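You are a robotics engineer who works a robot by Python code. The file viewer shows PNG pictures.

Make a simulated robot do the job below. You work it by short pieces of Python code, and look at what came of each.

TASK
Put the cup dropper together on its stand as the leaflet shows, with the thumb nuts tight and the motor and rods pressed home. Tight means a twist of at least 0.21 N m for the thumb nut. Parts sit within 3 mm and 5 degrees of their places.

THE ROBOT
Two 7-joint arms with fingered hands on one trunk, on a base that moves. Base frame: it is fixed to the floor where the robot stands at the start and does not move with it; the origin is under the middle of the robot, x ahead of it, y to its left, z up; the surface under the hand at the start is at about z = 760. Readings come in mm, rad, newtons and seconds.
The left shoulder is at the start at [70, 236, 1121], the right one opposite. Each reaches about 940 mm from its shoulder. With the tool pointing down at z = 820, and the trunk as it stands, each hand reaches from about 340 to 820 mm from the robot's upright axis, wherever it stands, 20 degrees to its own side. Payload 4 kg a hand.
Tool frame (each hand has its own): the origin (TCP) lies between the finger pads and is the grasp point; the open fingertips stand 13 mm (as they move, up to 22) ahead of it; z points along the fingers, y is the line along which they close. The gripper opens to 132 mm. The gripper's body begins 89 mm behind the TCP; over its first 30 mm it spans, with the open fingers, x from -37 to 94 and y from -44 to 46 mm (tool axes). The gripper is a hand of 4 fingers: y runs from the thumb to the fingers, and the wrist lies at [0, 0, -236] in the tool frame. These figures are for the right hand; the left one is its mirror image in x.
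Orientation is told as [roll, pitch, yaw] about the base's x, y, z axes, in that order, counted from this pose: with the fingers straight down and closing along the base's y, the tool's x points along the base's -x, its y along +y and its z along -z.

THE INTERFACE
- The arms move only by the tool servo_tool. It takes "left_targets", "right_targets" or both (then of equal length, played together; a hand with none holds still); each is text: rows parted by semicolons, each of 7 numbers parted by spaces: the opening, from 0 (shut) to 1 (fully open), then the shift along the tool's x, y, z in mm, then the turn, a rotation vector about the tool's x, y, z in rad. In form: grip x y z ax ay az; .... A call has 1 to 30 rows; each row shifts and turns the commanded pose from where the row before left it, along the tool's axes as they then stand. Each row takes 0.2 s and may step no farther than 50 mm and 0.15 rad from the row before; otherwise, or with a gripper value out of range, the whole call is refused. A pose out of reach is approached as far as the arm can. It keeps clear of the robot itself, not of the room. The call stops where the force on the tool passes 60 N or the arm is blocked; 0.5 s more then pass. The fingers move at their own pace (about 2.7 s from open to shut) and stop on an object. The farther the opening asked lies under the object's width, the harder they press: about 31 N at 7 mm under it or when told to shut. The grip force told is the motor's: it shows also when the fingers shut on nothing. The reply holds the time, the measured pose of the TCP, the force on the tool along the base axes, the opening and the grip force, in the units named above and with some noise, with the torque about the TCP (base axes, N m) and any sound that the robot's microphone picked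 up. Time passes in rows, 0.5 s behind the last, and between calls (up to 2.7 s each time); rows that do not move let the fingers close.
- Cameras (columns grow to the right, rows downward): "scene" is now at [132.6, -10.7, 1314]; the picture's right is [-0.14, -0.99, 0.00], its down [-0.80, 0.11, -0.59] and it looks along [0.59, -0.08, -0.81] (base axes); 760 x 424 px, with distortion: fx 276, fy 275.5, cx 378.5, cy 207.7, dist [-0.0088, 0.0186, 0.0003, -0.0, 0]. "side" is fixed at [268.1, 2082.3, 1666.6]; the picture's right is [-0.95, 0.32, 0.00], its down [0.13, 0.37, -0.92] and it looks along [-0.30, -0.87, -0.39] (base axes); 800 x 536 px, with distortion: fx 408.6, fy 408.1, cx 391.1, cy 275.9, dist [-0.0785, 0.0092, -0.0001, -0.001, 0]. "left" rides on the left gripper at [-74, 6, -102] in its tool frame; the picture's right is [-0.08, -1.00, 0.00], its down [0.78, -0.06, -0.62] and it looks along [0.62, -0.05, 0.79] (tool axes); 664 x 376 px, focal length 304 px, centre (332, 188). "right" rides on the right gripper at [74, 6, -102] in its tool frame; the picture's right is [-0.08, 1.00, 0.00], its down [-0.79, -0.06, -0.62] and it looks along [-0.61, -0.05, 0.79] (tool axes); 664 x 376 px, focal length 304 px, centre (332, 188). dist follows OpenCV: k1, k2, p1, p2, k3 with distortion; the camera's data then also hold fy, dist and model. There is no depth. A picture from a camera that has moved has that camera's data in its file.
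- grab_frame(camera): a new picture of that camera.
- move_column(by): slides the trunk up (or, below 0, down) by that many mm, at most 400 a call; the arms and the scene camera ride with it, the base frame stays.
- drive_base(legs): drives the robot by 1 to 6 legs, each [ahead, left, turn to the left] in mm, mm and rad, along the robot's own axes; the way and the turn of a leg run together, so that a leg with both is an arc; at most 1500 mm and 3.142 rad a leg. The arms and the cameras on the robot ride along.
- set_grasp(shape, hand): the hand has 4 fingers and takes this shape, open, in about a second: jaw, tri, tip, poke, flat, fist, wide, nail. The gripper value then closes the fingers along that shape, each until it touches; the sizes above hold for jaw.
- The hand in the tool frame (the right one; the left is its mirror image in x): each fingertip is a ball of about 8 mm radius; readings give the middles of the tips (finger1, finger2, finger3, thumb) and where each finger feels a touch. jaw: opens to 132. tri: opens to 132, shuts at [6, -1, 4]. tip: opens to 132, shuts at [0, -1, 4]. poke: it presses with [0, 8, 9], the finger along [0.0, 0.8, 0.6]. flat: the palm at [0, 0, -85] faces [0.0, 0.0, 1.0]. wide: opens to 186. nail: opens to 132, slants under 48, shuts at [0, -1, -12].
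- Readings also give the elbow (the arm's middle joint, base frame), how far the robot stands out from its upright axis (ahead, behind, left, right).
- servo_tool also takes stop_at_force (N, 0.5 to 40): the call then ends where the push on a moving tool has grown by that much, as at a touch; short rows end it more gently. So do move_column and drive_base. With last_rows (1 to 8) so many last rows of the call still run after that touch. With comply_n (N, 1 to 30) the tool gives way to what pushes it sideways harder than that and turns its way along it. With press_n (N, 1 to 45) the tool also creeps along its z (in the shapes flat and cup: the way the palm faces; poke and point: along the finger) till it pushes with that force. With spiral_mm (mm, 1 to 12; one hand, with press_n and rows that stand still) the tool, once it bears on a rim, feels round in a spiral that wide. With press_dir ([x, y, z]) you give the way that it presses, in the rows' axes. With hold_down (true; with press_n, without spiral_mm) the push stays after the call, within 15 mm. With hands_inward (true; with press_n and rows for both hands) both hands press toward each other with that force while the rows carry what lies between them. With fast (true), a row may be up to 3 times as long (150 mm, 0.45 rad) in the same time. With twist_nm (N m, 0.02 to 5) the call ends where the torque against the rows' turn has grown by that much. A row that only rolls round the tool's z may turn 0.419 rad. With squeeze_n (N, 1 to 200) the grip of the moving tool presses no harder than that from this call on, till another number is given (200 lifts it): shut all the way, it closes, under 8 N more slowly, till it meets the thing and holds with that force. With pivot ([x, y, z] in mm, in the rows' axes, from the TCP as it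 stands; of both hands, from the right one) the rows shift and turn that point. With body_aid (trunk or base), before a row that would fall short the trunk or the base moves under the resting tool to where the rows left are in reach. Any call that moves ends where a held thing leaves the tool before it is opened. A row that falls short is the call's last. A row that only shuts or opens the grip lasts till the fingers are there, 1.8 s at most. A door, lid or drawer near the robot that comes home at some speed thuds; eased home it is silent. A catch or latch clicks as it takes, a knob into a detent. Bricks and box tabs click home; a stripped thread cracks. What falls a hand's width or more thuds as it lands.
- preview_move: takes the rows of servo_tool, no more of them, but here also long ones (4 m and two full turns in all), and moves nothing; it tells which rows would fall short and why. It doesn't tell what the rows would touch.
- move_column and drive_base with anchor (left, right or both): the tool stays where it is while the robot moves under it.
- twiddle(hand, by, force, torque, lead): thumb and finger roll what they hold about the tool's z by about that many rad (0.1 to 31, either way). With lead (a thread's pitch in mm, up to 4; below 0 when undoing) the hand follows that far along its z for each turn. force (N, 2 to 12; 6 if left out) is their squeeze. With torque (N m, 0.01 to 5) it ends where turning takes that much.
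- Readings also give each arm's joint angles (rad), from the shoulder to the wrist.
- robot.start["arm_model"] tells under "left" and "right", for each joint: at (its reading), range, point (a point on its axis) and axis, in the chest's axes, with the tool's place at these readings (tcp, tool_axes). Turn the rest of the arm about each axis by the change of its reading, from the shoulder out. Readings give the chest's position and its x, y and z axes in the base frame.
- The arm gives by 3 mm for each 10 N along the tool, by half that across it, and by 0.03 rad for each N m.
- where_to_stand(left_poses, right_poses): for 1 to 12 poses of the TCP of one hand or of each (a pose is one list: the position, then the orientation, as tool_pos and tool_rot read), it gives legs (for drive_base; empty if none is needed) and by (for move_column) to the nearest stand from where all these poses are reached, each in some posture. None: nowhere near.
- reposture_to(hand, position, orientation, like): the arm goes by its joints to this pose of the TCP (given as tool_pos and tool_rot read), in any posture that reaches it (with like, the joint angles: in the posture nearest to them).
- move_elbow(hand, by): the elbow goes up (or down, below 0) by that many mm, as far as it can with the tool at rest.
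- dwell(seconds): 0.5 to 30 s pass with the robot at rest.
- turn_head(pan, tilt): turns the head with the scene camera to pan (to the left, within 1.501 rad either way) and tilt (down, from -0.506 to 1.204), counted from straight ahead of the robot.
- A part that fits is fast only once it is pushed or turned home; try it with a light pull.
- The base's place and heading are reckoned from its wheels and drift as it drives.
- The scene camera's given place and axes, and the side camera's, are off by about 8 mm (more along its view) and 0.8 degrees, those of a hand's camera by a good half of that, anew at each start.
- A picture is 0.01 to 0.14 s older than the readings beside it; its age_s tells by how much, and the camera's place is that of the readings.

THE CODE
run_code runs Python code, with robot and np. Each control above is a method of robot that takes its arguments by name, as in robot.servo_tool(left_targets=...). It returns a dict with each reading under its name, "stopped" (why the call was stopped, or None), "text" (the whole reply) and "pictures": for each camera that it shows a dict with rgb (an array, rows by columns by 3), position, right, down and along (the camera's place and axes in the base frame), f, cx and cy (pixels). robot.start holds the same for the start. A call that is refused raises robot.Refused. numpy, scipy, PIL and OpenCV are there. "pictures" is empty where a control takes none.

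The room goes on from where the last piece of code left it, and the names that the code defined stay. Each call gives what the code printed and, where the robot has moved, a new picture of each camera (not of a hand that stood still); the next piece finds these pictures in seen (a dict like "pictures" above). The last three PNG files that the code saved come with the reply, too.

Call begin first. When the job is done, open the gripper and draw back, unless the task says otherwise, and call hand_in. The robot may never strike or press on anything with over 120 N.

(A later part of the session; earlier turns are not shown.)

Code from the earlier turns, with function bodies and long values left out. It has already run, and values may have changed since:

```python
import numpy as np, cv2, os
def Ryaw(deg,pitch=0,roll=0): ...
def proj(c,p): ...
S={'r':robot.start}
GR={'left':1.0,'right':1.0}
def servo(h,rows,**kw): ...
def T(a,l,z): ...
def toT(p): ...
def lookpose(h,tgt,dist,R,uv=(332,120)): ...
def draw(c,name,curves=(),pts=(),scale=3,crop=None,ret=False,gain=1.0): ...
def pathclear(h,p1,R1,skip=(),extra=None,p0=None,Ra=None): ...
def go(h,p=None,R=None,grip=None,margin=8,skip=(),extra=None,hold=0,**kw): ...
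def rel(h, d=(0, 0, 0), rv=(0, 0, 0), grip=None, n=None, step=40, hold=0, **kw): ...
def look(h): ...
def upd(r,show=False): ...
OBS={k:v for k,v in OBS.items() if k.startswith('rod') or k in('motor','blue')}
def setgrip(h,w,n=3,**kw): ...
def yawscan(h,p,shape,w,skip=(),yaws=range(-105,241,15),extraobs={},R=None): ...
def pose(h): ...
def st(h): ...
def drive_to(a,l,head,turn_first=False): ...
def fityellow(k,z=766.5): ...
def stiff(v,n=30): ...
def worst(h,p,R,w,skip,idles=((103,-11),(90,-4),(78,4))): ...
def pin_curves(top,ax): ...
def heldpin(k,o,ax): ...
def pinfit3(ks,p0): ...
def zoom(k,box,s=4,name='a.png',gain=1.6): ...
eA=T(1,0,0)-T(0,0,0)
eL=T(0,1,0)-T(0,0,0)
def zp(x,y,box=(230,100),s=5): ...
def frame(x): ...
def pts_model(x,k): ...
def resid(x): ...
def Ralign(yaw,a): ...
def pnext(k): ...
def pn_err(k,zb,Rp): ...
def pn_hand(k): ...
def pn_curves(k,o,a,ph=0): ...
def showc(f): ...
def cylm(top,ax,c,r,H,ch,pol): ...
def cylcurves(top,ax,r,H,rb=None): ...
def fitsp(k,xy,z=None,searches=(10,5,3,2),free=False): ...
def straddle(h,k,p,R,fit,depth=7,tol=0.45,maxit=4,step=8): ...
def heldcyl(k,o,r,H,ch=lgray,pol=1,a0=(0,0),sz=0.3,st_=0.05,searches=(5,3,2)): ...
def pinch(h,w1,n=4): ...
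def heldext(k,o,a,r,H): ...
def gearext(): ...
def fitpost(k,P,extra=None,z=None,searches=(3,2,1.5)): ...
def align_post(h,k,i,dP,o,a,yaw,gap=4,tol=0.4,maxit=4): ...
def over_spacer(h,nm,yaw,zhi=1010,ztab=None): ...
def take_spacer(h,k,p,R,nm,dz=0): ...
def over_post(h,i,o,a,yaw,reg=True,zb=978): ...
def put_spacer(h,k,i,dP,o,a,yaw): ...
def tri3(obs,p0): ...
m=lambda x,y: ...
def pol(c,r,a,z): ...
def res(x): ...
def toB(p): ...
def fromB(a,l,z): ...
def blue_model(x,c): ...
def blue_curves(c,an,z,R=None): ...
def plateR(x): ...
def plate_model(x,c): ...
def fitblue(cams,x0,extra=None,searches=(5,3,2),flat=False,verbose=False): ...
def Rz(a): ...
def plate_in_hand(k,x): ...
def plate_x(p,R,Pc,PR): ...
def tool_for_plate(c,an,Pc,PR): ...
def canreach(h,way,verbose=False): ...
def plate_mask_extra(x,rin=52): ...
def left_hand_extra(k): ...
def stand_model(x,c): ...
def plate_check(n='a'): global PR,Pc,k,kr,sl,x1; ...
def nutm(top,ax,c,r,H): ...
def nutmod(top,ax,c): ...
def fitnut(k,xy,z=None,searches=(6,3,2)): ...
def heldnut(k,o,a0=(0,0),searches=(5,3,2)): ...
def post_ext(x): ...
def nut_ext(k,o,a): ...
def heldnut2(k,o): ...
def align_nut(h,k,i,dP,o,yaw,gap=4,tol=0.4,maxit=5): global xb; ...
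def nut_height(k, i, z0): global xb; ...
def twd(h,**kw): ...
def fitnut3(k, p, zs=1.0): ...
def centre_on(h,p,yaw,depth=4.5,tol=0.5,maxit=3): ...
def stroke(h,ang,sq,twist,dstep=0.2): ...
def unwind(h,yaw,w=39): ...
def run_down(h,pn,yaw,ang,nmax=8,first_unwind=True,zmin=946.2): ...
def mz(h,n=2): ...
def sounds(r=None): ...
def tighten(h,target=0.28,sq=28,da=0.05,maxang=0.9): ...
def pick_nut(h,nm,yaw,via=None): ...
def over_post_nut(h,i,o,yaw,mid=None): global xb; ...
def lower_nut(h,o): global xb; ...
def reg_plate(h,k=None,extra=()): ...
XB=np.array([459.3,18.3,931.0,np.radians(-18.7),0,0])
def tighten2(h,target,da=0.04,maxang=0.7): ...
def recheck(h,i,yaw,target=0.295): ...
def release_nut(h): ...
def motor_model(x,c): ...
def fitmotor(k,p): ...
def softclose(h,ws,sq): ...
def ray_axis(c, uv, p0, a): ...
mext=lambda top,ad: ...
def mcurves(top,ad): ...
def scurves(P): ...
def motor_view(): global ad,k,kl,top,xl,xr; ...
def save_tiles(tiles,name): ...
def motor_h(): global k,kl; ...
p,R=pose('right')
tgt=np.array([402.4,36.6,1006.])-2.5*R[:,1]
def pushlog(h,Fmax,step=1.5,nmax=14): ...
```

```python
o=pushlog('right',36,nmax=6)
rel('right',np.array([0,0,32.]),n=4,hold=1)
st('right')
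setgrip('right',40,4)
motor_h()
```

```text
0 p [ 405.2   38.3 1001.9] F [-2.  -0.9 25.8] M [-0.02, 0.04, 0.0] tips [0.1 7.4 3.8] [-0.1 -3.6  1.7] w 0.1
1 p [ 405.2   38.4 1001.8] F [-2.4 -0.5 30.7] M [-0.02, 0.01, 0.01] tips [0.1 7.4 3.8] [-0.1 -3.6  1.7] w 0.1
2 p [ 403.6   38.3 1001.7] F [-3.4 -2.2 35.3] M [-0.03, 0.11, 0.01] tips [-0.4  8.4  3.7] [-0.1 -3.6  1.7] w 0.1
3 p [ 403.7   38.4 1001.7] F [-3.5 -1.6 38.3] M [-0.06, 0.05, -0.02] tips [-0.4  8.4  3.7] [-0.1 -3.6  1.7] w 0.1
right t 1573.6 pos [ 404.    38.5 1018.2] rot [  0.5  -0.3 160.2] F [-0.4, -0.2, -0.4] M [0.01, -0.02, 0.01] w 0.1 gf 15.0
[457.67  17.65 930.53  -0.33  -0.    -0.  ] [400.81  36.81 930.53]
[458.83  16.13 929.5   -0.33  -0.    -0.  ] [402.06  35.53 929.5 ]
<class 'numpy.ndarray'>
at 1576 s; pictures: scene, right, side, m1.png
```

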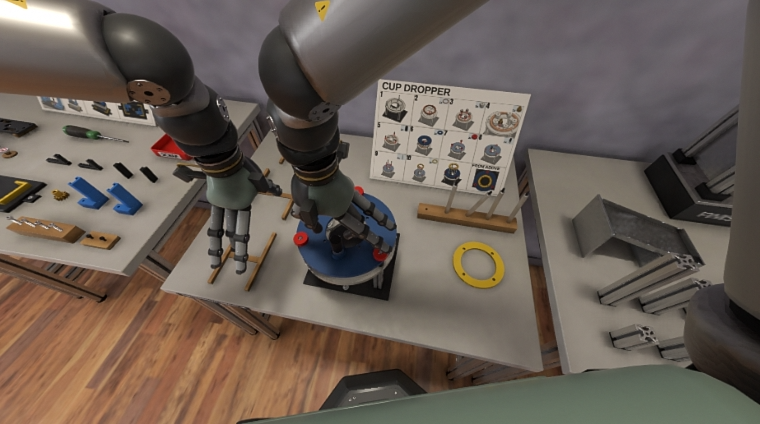

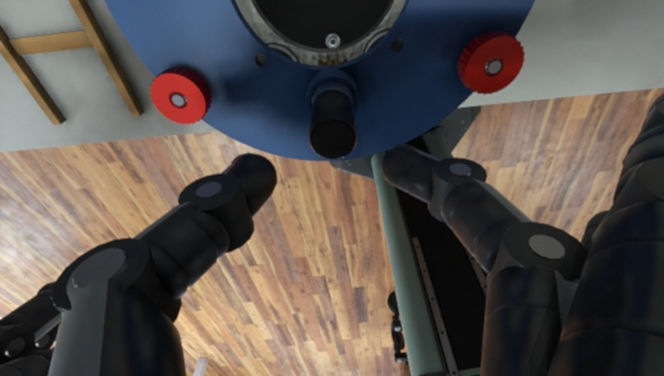

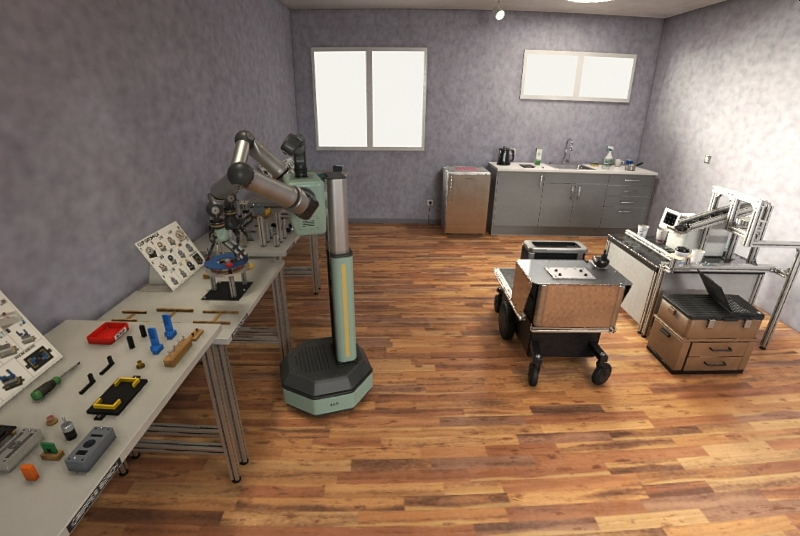

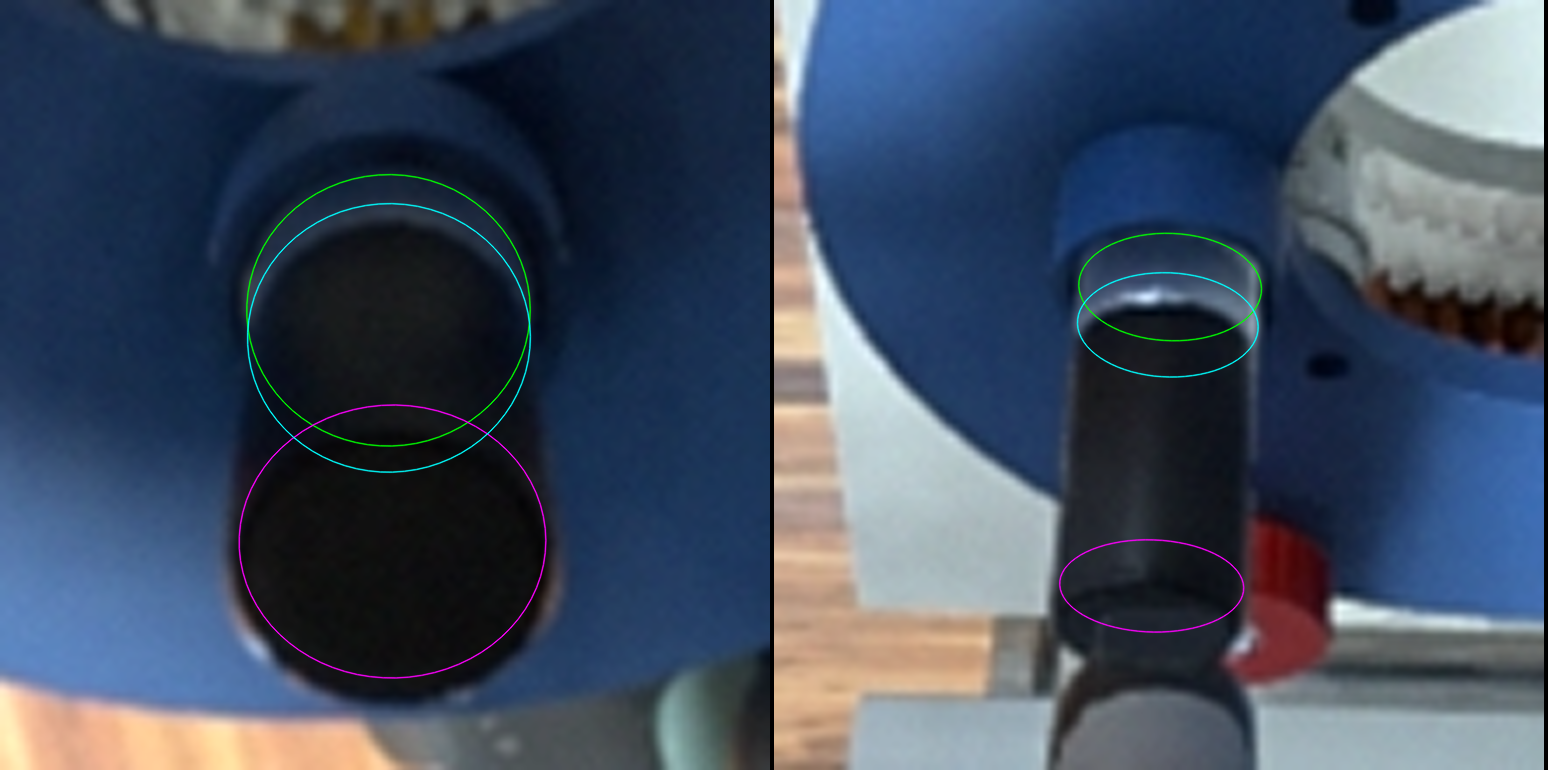

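```python
p,R=pose('right')
rel('right',np.array([402.4,36.8,984.])-p,n=4,stop_at_force=3)
st('right')
softclose('right',[28,23,20,17.5],8)
st('right')
for i in range(4):
    g=GR['right']
    r=robot.servo_tool(right_targets=f"{g} 0 0 -0.8 0 0 0; {g} 0 0 0 0 0 0; {g} 0 0 0 0 0 0; {g} 0 0 0 0 0 0"); upd(r)
    print(np.round(pose('right')[0],1), r['right_mean force'], r['right_gripper_width'], r['right_finger_force'])
    if r['right_mean force'][2]<-3.5: break
```

```text
right t 1578.3 pos [402.7  36.5 981.1] rot [  0.5  -0.2 160.4] F [-0.1, -0.7, 0.0] M [-0.01, 0.02, 0.02] w 39.2 gf 0.0
right t 1583.4 pos [402.3  36.4 981.1] rot [  0.5  -0.3 160.4] F [-0.1, -0.5, -1.4] M [0.02, -0.02, 0.01] w 18.7 gf 6.0
   touch [None, [0.3, 11.1, 4.6], None, [0.2, -10.9, 2.6]]
right t 1583.4 pos [402.3  36.4 981.1] rot [  0.5  -0.3 160.4] F [-0.1, -0.5, -1.4] M [0.02, -0.02, 0.01] w 18.7 gf 6.0
[401.9  35.8 982. ] [-0.41, -0.92, -2.05] 17.8 2.2
[402.6  37.3 983.1] [-0.35, -0.65, -1.41] 19.0 4.3
[403.1  36.6 984.4] [-0.15, -0.63, -1.86] 17.2 1.4
[401.8  36.1 984.8] [-0.15, -0.46, -0.67] 17.2 0.1
at 1588 s; pictures: scene, right, side
```

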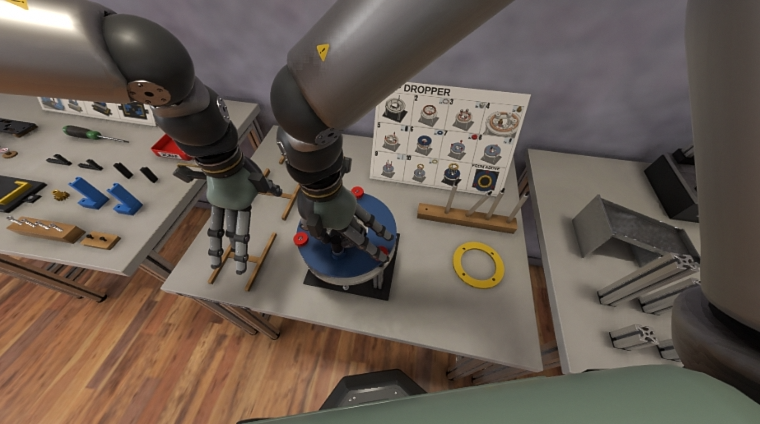

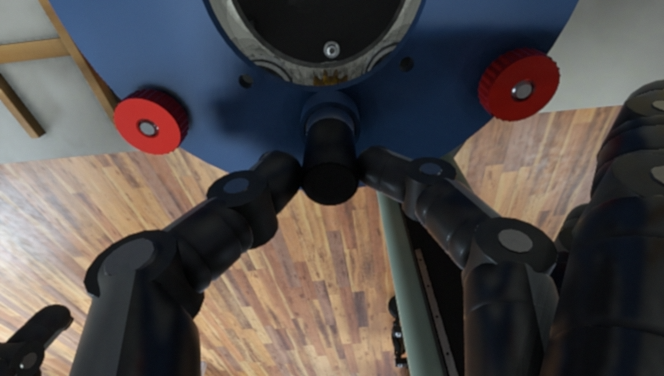

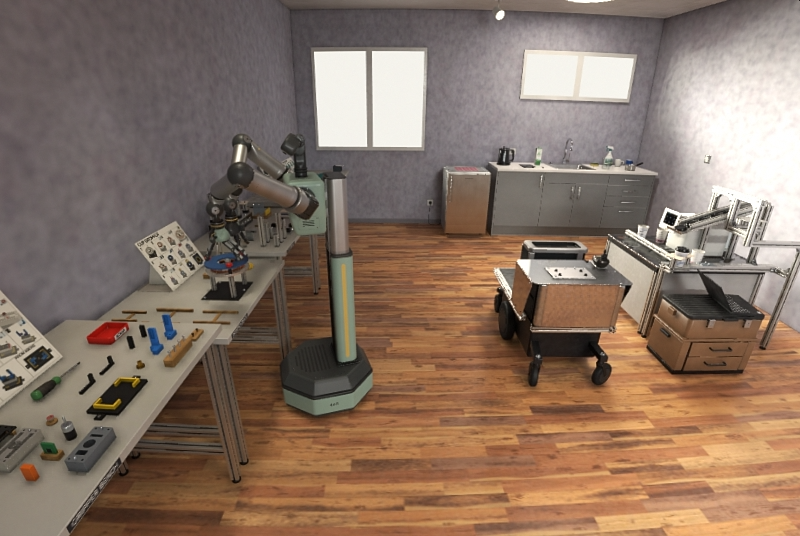

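```python
softclose('right',[13],8)
for i in range(4):
    g=GR['right']
    r=robot.servo_tool(right_targets=f"{g} 0 0 -0.8 0 0 0; {g} 0 0 0 0 0 0; {g} 0 0 0 0 0 0; {g} 0 0 0 0 0 0"); upd(r)
    print(np.round(pose('right')[0],1), r['right_mean force'], r['right_gripper_width'], r['right_finger_force'])
    if r['right_mean force'][2]<-3.5: break
motor_h()
```

```text
right t 1589.3 pos [401.7  35.9 984.6] rot [  0.5  -0.3 160.4] F [-0.9, -1.2, -1.6] M [-0.02, 0.01, 0.01] w 16.5 gf 7.7
   touch [None, [0.1, 11.4, 5.5], None, [0.0, -10.6, 4.7]]
[402.1  35.8 984.9] [-2.03, -0.46, -3.03] 16.4 8.1
[403.7  36.7 986.6] [-1.48, -0.44, -5.75] 16.0 8.6
[458.35  19.14 930.71  -0.32   0.    -0.  ] [401.44  38.14 930.71]
[458.83  16.14 929.46  -0.33  -0.    -0.  ] [402.05  35.53 929.46]
<class 'numpy.ndarray'>
at 1592 s; pictures: scene, side, m1.png
```

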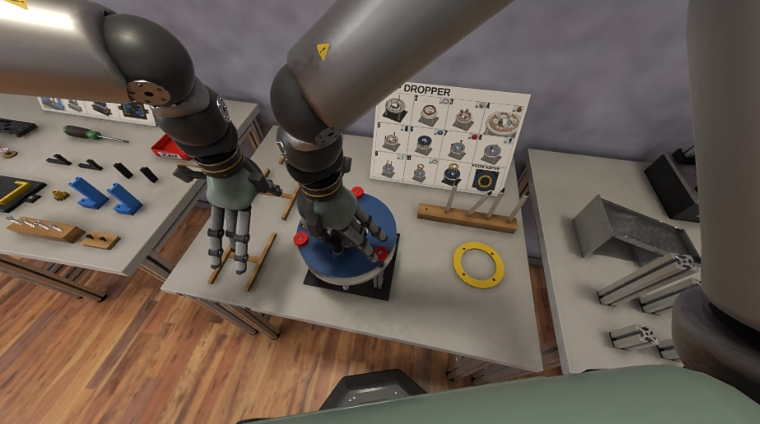

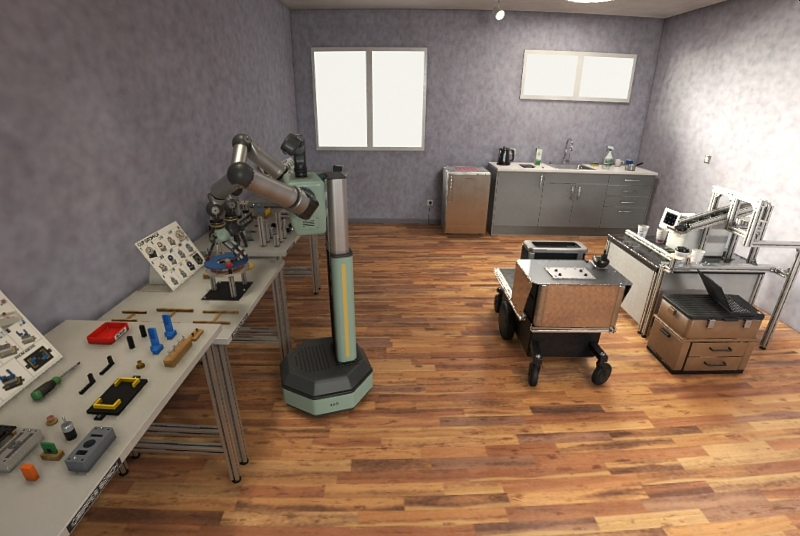

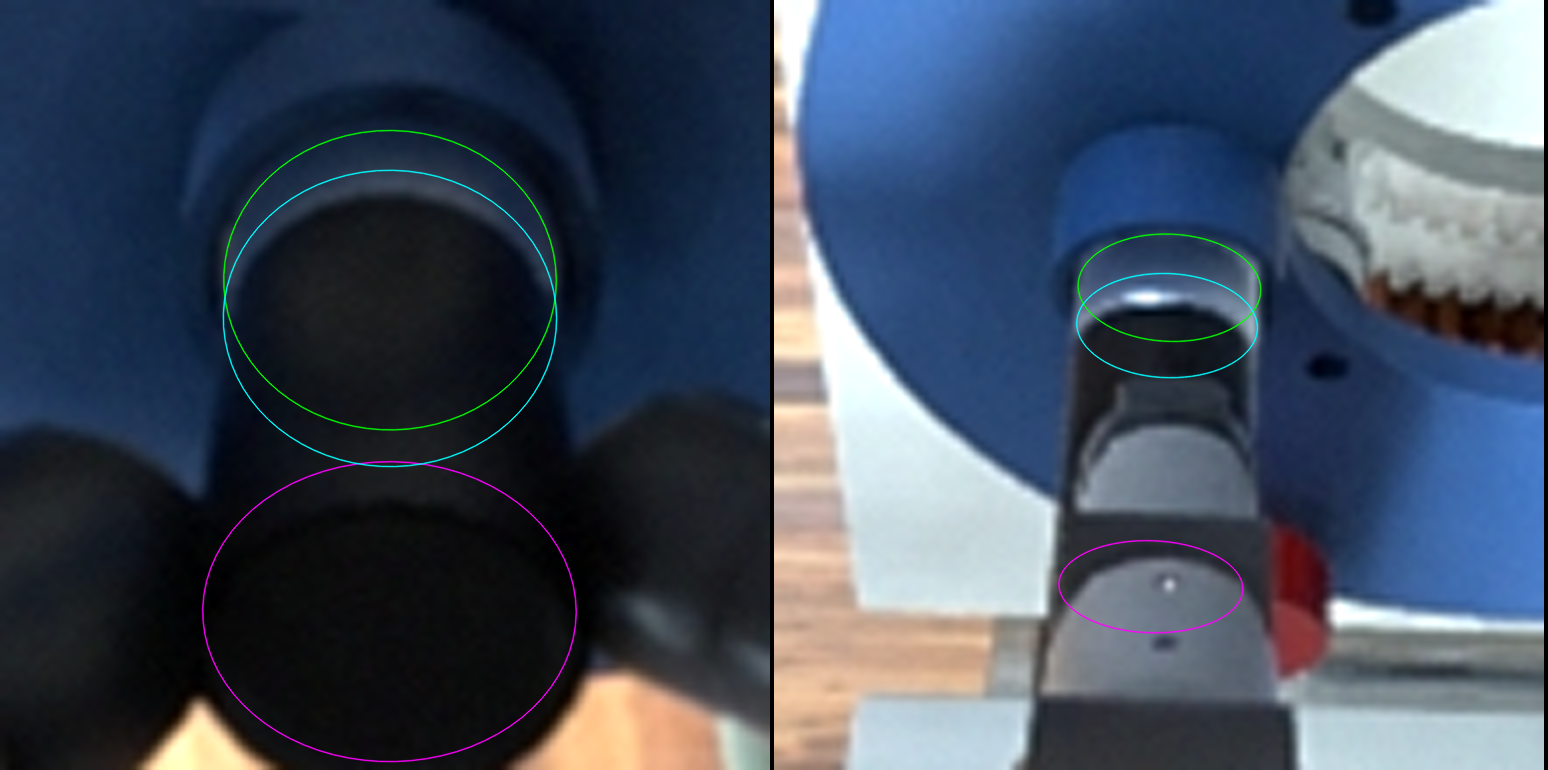

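```python
rel('right',np.array([0,0,-1.5]),n=1)
setgrip('right',45,3)
rel('right',np.array([0,0,70.]),n=4)
st('right')
go('left',np.array([440,380,1070.]),Ryaw(130))
st('left')
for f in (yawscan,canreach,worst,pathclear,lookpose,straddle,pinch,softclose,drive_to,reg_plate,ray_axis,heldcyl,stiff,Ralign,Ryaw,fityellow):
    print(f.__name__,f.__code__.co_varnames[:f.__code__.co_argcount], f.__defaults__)
print([ (n,np.round(toT(np.array([*OBS[n][0],0])),1)) for n in ('rod0','rod1','rod2','rod3','yellow','plate')])
print(OBS)
```

```text
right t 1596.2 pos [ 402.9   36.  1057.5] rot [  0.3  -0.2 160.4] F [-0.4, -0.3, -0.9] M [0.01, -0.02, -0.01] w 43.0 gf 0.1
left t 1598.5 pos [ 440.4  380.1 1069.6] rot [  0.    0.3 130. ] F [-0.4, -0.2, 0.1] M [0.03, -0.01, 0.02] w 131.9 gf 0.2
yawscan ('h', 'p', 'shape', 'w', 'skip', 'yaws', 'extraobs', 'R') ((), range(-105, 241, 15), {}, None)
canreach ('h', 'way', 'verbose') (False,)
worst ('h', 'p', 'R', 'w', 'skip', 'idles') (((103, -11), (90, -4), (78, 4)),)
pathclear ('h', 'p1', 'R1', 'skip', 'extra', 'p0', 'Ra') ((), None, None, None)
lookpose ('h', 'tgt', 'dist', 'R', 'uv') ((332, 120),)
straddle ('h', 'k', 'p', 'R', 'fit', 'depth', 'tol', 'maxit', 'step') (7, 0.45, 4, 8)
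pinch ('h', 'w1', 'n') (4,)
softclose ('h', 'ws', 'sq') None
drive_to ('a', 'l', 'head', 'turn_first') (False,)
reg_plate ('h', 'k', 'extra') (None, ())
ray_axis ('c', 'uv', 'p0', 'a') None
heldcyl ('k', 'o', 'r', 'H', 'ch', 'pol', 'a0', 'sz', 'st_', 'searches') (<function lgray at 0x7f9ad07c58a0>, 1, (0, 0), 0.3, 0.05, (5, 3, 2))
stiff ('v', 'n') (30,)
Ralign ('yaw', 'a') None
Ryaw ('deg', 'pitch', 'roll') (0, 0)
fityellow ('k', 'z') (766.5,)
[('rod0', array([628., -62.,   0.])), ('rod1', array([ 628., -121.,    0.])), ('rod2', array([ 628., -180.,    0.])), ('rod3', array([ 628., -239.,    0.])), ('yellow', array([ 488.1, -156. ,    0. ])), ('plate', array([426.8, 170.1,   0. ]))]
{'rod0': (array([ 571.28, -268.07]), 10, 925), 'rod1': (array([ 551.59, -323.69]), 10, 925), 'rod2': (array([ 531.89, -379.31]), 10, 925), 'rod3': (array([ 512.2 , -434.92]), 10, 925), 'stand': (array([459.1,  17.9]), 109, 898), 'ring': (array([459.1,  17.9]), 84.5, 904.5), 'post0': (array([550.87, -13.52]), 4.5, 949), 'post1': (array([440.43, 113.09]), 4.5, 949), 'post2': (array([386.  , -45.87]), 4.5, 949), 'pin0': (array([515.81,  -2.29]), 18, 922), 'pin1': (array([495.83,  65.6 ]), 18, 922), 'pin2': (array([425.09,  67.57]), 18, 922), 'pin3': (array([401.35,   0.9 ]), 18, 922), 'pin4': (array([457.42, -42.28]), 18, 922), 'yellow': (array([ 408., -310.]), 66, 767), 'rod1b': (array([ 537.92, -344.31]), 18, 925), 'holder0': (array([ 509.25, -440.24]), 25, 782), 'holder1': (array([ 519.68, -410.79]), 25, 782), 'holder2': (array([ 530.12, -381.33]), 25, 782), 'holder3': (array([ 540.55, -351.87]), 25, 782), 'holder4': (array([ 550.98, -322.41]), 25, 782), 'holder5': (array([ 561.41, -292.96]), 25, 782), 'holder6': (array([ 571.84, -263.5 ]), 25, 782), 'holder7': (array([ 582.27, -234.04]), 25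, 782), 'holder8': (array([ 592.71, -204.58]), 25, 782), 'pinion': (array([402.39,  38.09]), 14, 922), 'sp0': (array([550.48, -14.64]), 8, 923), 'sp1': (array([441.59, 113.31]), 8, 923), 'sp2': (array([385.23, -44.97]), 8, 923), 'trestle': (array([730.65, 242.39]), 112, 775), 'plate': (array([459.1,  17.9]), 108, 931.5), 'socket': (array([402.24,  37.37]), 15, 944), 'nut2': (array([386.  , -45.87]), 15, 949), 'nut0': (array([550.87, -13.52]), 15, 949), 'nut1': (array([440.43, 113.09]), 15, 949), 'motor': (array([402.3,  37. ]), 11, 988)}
at 1599 s; pictures: scene, right, left, side
```

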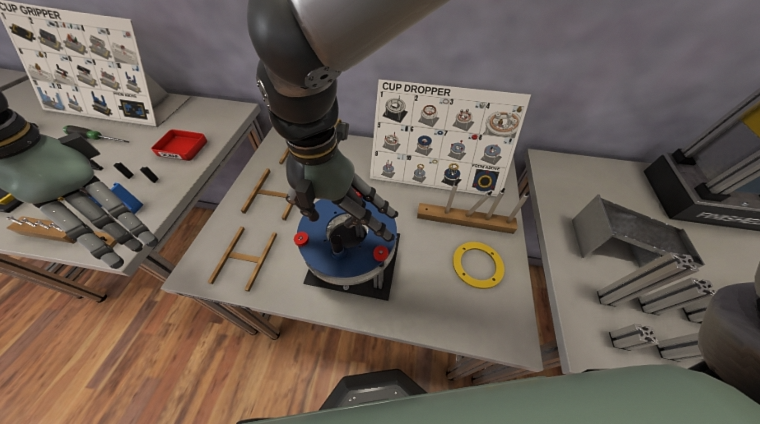

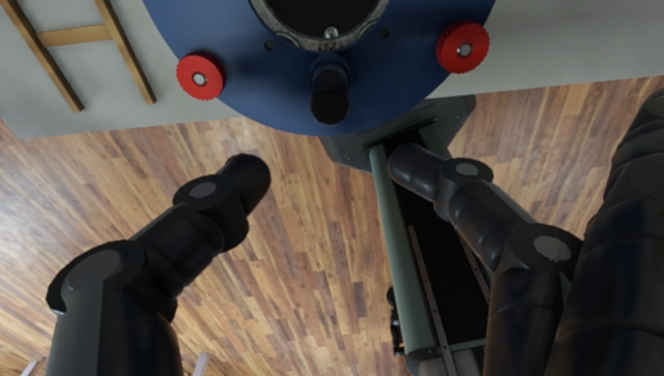

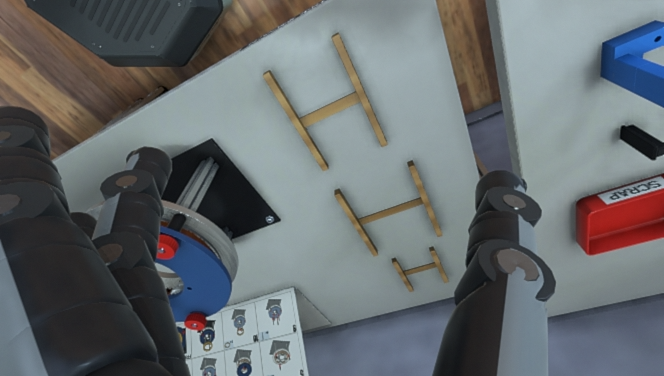

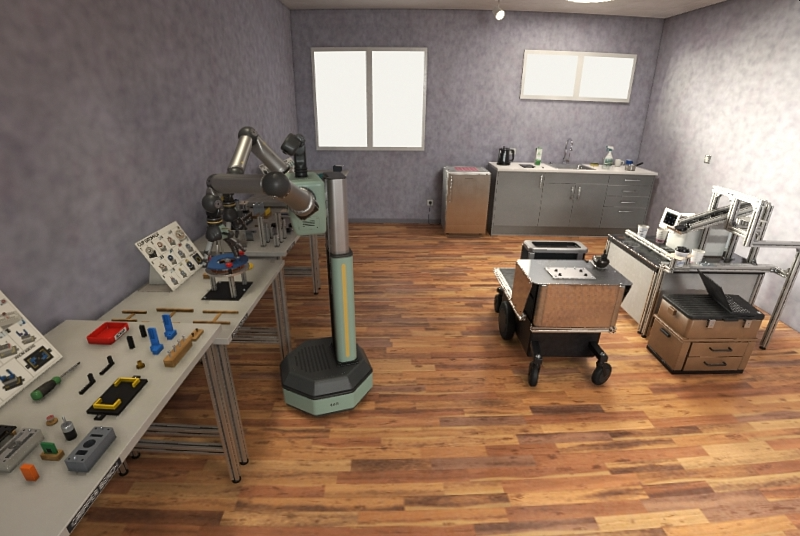

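```python
setgrip('right',132,2)
go('right',T(430,30,1075),Ryaw(80))
go('right',T(480,-130,1000),Ryaw(-19.5))
st('right')
k=look('right'); K1=k
zoom(k,(150,60,520,376),4,'a.png',1.3)
```

```text
right t 1606.9 pos [ 408.7 -283.7  998.9] rot [  0.1   0.2 -19.7] F [1.0, 0.1, -0.4] M [-0.01, -0.02, -0.02] w 131.4 gf 0.1
at 1607 s; pictures: scene, right, side, a.png
```

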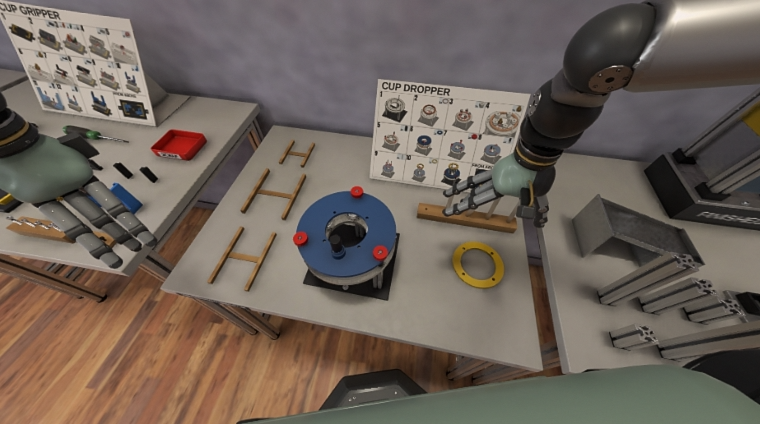

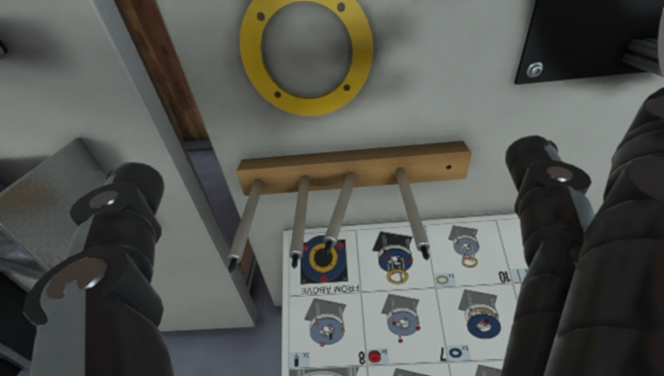

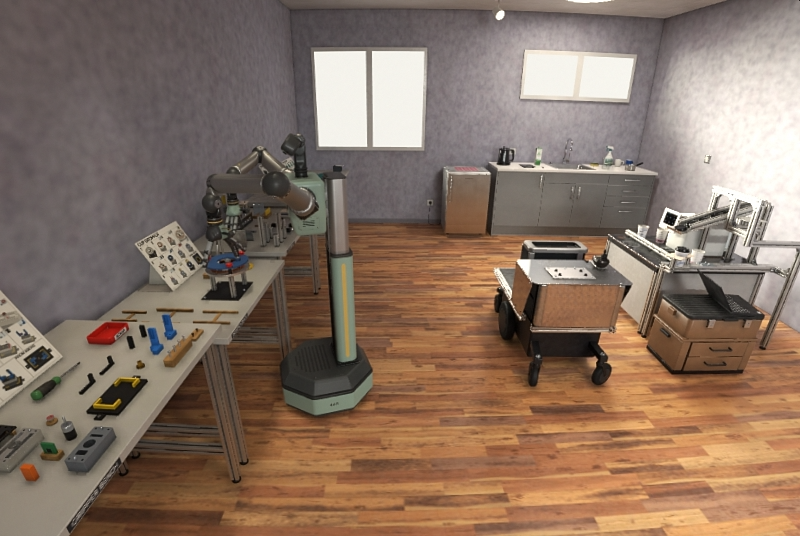

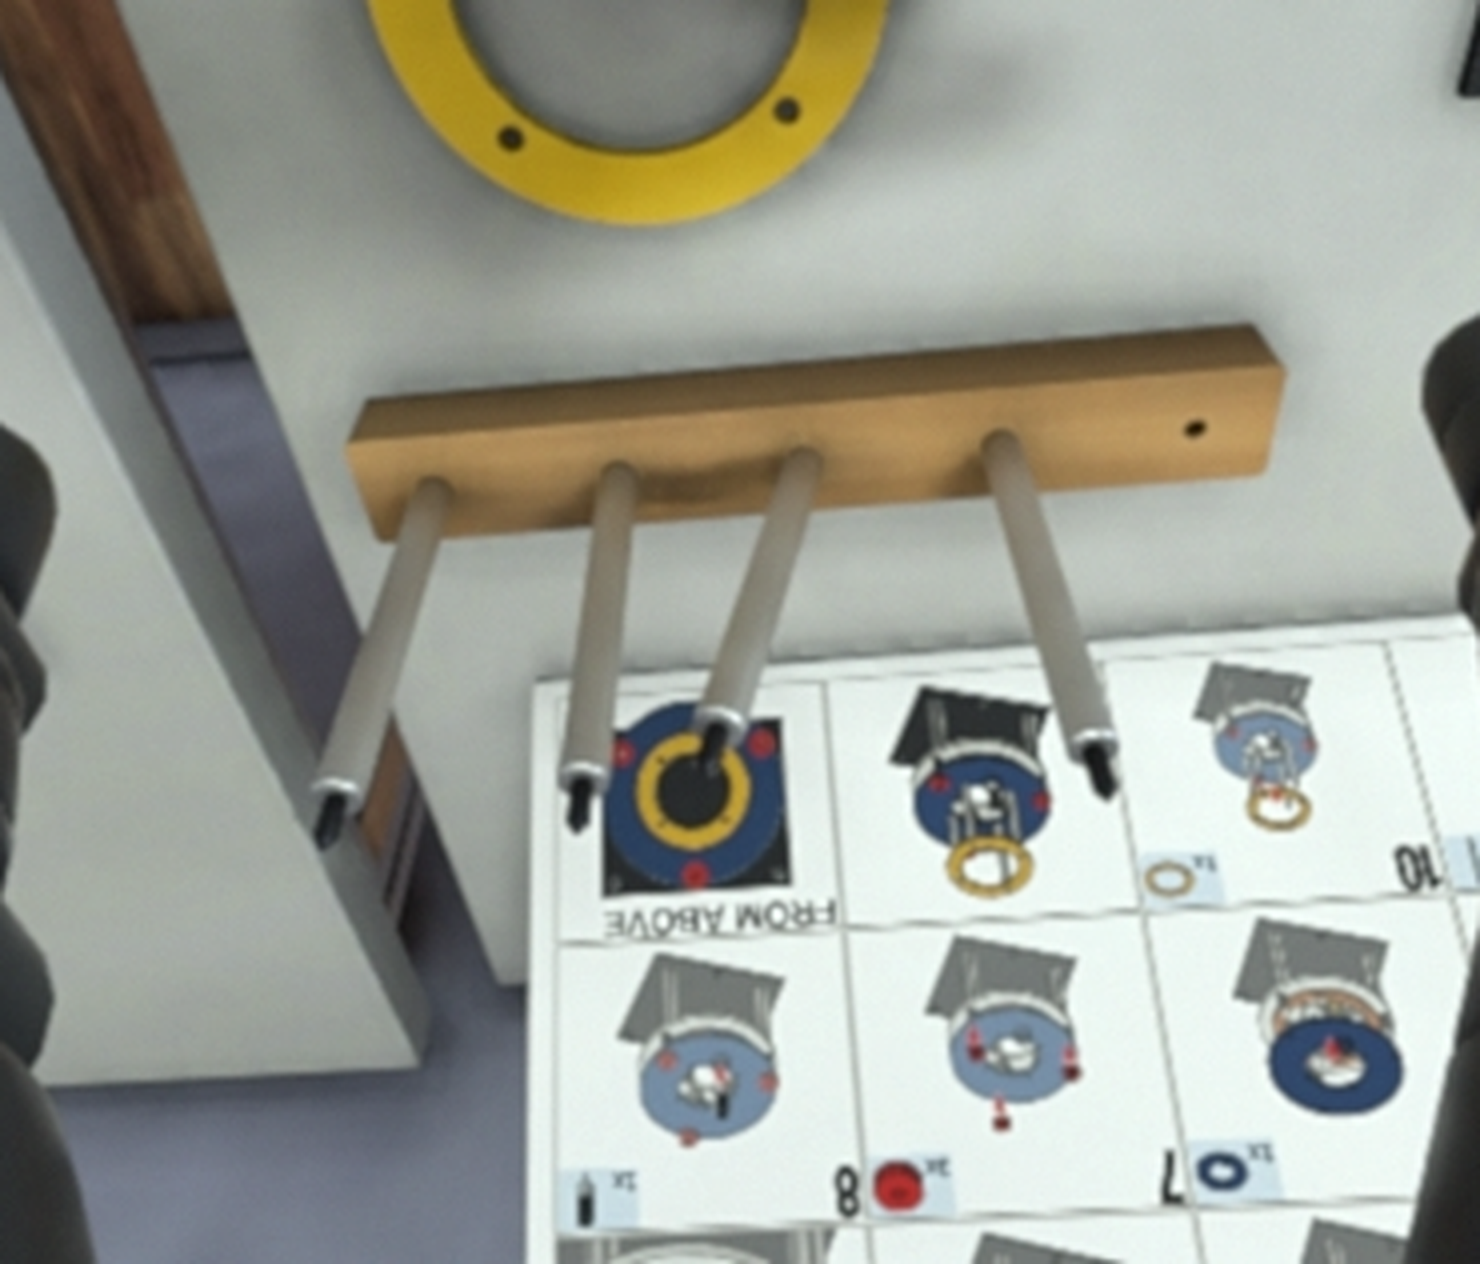

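```python
go('right',T(570,-40,985),Ryaw(-75))
K2=look('right'); st('right')
go('right',T(555,-215,985),Ryaw(15))
K3=look('right'); st('right')
def rodcrop(kk,name,s=4):
    ps=np.array([T(628,l,z) for l in (-62,-239) for z in (780,930)])
    uv=np.array([proj(kk,p) for p in ps])
    b=(max(0,int(uv[:,0].min()-25)),max(0,int(uv[:,1].min()-25)),min(664,int(uv[:,0].max()+25)),min(376,int(uv[:,1].max()+25)))
    print(b); zoom(kk,b,s,name,1.3)
rodcrop(K2,'a.png'); rodcrop(K3,'b.png')
```

```text
right t 1610.2 pos [ 524.7 -225.4  986.6] rot [  0.2   0.2 -75. ] F [0.0, -0.7, 0.0] M [0.01, 0.02, 0.02] w 131.4 gf 0.0
right t 1614.5 pos [ 452.8 -390.7  984.8] rot [-0.1 -0.1 15. ] F [-0.8, 0.2, 0.1] M [0.01, 0.01, -0.01] w 131.4 gf 0.2
(251, 71, 417, 344)
(216, 73, 480, 304)
at 1615 s; pictures: scene, right, side, a.png, b.png
```

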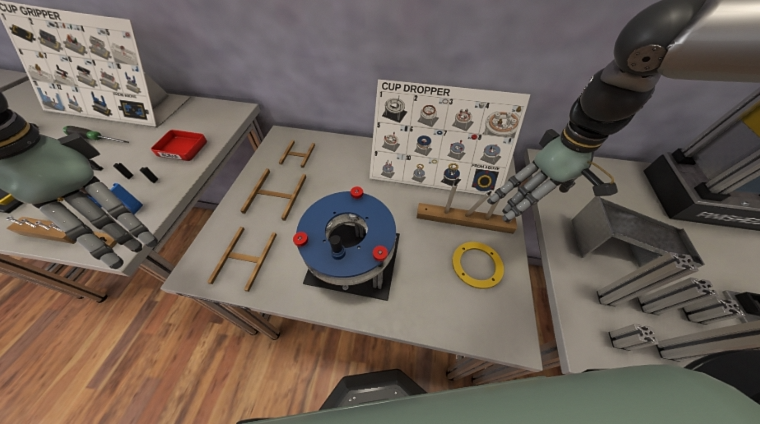

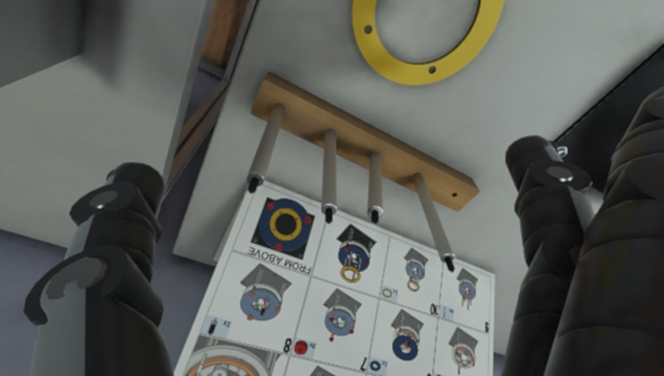

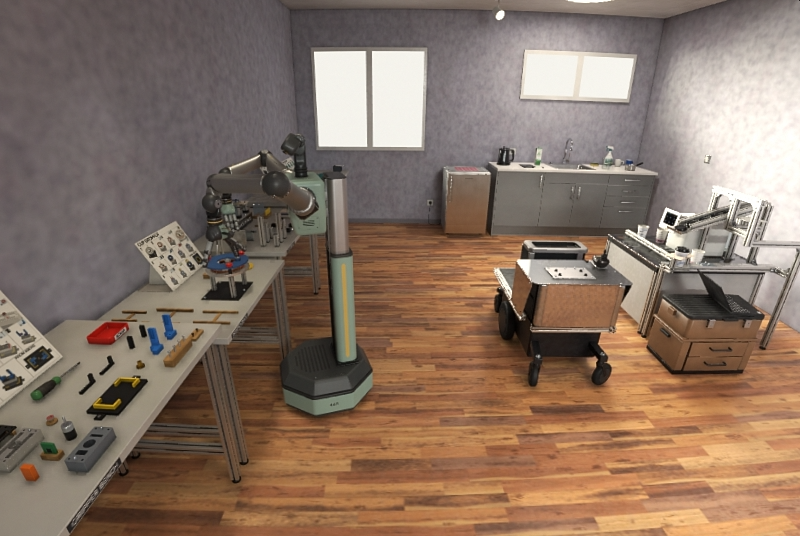

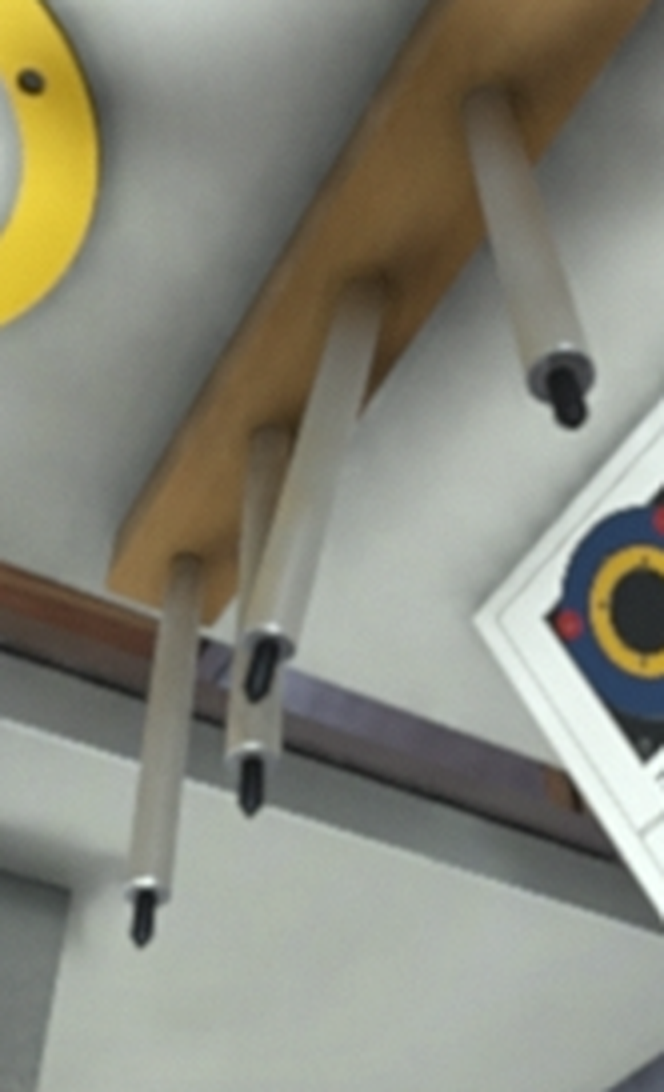

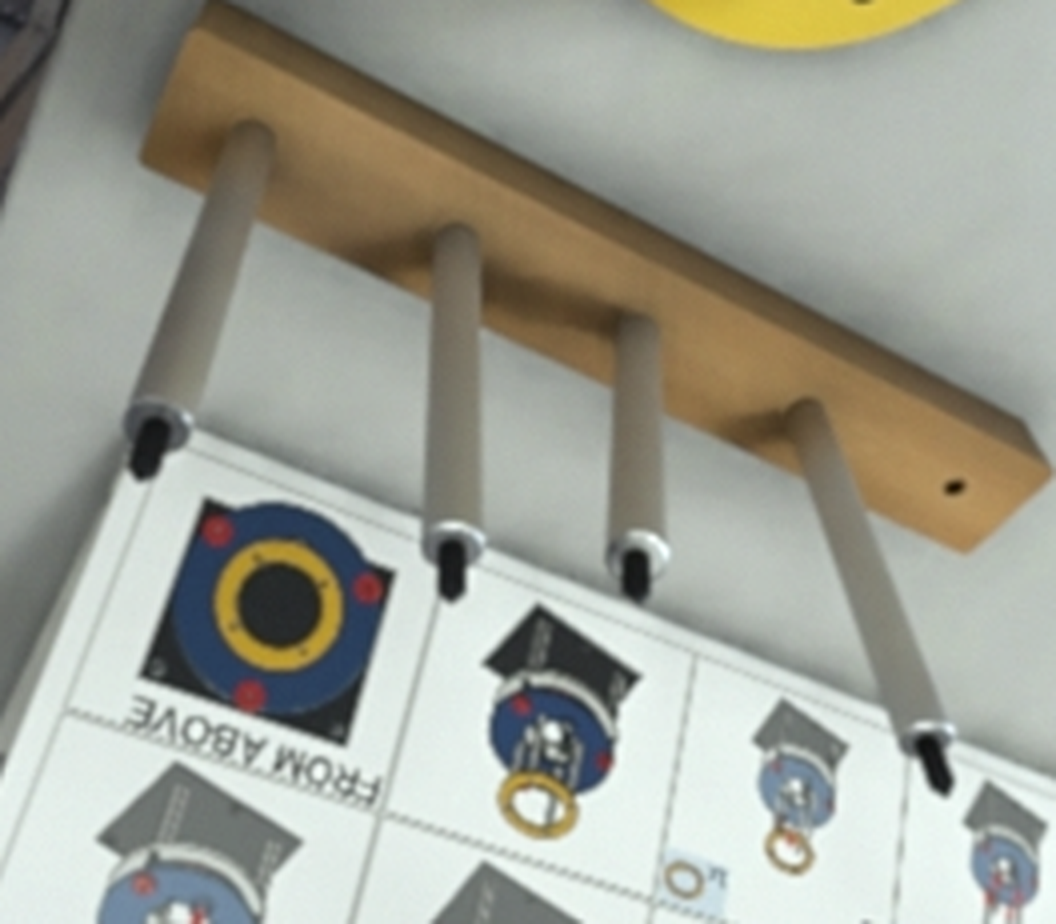

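```python
def rayd(kk,uv):
    d=np.array(kk['along'])+np.array(kk['right'])*(uv[0]-kk['cx'])/kk['f']+np.array(kk['down'])*(uv[1]-kk['cy'])/kk['f']
    return d/np.linalg.norm(d)
from scipy.optimize import least_squares
def tri(obs,x0):
    f=lambda x: np.concatenate([proj(kk,x)-np.array(uv) for kk,uv in obs])
    s=least_squares(f,x0); return s.x,np.abs(s.fun).max()
C={0:[[(1002,445),(1094,747),(1107,795)],[(489,110),(561,377),(572,422)],[(806,413),(927,740),(945,791)]],
   1:[[(803,463),(718,727),(707,775)],[(360,297),(267,645),(257,700)],[(638,332),(638,555),(637,598)]],
   2:[[(619,477),(583,780),(577,829)],[(269,442),(252,757),(250,814)],[(456,243),(454,545),(452,598)]],
   3:[[(433,492),(337,797),(325,845)],[(185,568),(147,892),(142,945)],[(253,141),(158,425),(142,473)]]}
orig=[(150,60),(251,71),(216,73)]
ROD={}
for i in range(4):
    P=[]
    for j in range(3):
        obs=[(kk,(o[0]+c[j][0]/4-0.5,o[1]+c[j][1]/4-0.5)) for kk,o,c in zip((K1,K2,K3),orig,C[i])]
        x,e=tri(obs,T(628,-62-59*i,850)); P.append(x); print(i,j,np.round(toT(x),1),round(e,2))
    ROD[i]=P; a=P[1]-P[0]; print('  L',np.linalg.norm(a),'pin',np.linalg.norm(P[2]-P[1]),'tilt',np.degrees(np.array([a@eA,a@eL])/a[2]))
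```

```text
0 0 [630.3 -59.2 786.4] 0.33
0 1 [629.7 -59.2 905.6] 0.31
0 2 [629.6 -59.4 918.7] 0.69
  L 119.21185791623316 pin 13.178055909286005 tilt [-0.27 -0.03]
1 0 [ 629.6 -119.1  789.3] 0.38
1 1 [ 618.  -142.9  903.7] 0.4
1 2 [ 617.6 -145.2  917. ] 0.89
  L 117.46263600495172 pin 13.513451627515387 tilt [ -5.84 -11.92]
2 0 [ 631.8 -175.6  787.5] 0.28
2 1 [ 631.8 -175.2  905. ] 0.99
2 2 [ 631.9 -175.4  919.2] 0.43
  L 117.48186353338707 pin 14.174758784862018 tilt [-0.02  0.21]
3 0 [ 632.1 -233.3  788.3] 0.42
3 1 [ 632.9 -233.3  905.4] 0.74
3 2 [ 633.1 -233.2  918.8] 0.3
  L 117.09028452648008 pin 13.462506753897339 tilt [0.39 0.  ]
at 1615 s; pictures: none, as the robot has not moved
```

```python
for i in range(4):
    OBS['rod%d'%i]=(ROD[i][0][:2].copy(),6,920)
OBS['rod1b']=(ROD[1][1][:2].copy(),8,918)
OBS['rod1c']=((ROD[1][0][:2]+ROD[1][1][:2])/2,12,890)
for i in range(4):
    print(i,canreach('right',[(ROD[i][1]+np.array([0,0,dz]),Ryaw(70.5)) for dz in (60,-35,150)]))
HA=[XB[3]+np.radians(45+90*i) for i in range(4)]
HOLE=[pol(XB[:3],53,a,931.) for a in HA]
for i in range(4):
    y=np.degrees(HA[i])-90
    print(i,np.round(HOLE[i],1),round(y,1),canreach('right',[(HOLE[i]+np.array([0,0,dz]),Ryaw(y)) for dz in (200,85)]))
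```

```text
0 OK
1 OK
2 OK
3 OK
0 [506.8  41.8 931. ] -63.7 OK
1 [435.8  65.8 931. ] 26.3 OK
2 [411.8  -5.2 931. ] 116.3 OK
3 [482.8 -29.2 931. ] 206.3 right hand would fall short: row 9, 10, 11, 12, 13, 14 (row 9: joint 5, 7 at its end (1 is at the shoulder); short by 34.0 mm and 0.244 rad; another posture of
at 1615 s; pictures: scene, side
```

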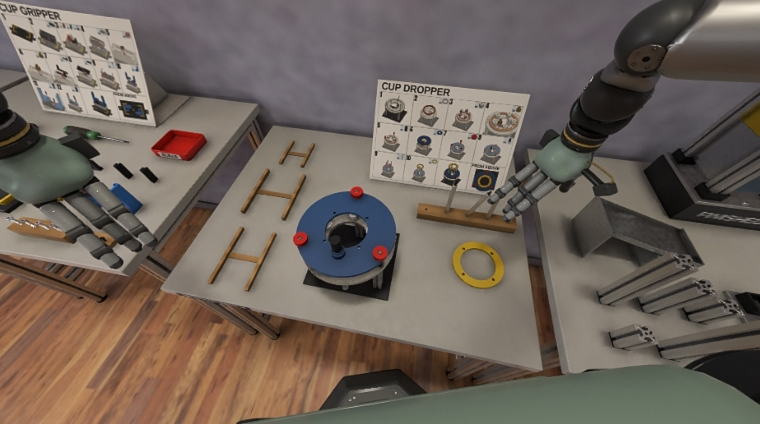

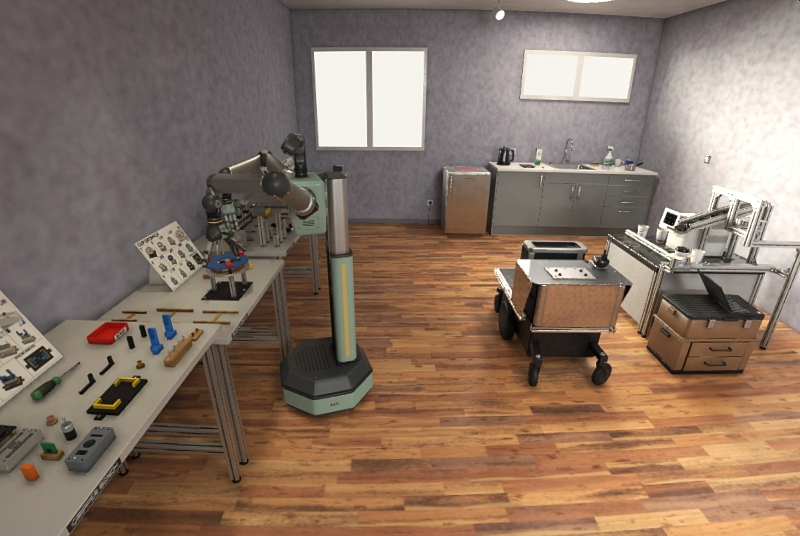

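```python
RR=5.0; RL=119.0; PINL=13.5; PINR=2.5
def rodcurves(top,ax,kk=None):
    # top = centre of the upper shoulder, ax = unit vector pointing down the rod
    ax=ax/np.linalg.norm(ax)
    e1=np.cross(ax,[0,1,0.1]); e1/=np.linalg.norm(e1); e2=np.cross(ax,e1)
    th=np.linspace(0,2*np.pi,49)[:,None]
    cc=lambda c,r: c+r*(np.cos(th)*e1+np.sin(th)*e2)
    cs=[cc(top,RR),cc(top+ax*RL,RR),cc(top-ax*(PINL-2),PINR),cc(top+ax*(RL+10),PINR)]
    if kk is not None:
        s=np.cross(ax,top-np.array(kk['position'])); s/=np.linalg.norm(s)
        for sg in (1,-1): cs.append(np.array([top+sg*RR*s,top+sg*RR*s+ax*RL]))
    return cs
def rodview(kk,top,ax,name='a.png',s=5,gain=1.5,extra=(),pad=22):
    cs=rodcurves(top,ax,kk)+list(extra)
    uv=np.vstack([np.array([proj(kk,p) for p in c]) for c in cs])
    b=(max(0,int(uv[:,0].min()-pad)),max(0,int(uv[:,1].min()-pad)),min(664,int(uv[:,0].max()+pad)),min(376,int(uv[:,1].max()+pad)))
    im0=draw(kk,None,(),(),s,b,True,gain); im1=draw(kk,None,cs,(),s,b,True,gain)
    save_tiles([im0,im1],name); print(b)
setgrip('right',36,3)
top=ROD[3][1]
go('right',top+np.array([0,0,45.]),Ryaw(70.5),margin=6)
st('right')
k=look('right')
rodview(k,top,np.array([0,0,-1.]),s=7)
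```

```text
right t 1620.0 pos [ 517.2 -428.5  950.9] rot [-0.1 -0.2 70.7] F [-0.7, 0.0, -0.2] M [-0.02, -0.01, 0.0] w 36.1 gf 0.1
(292, 23, 357, 158)
at 1620 s; pictures: scene, right, side, a.png
```

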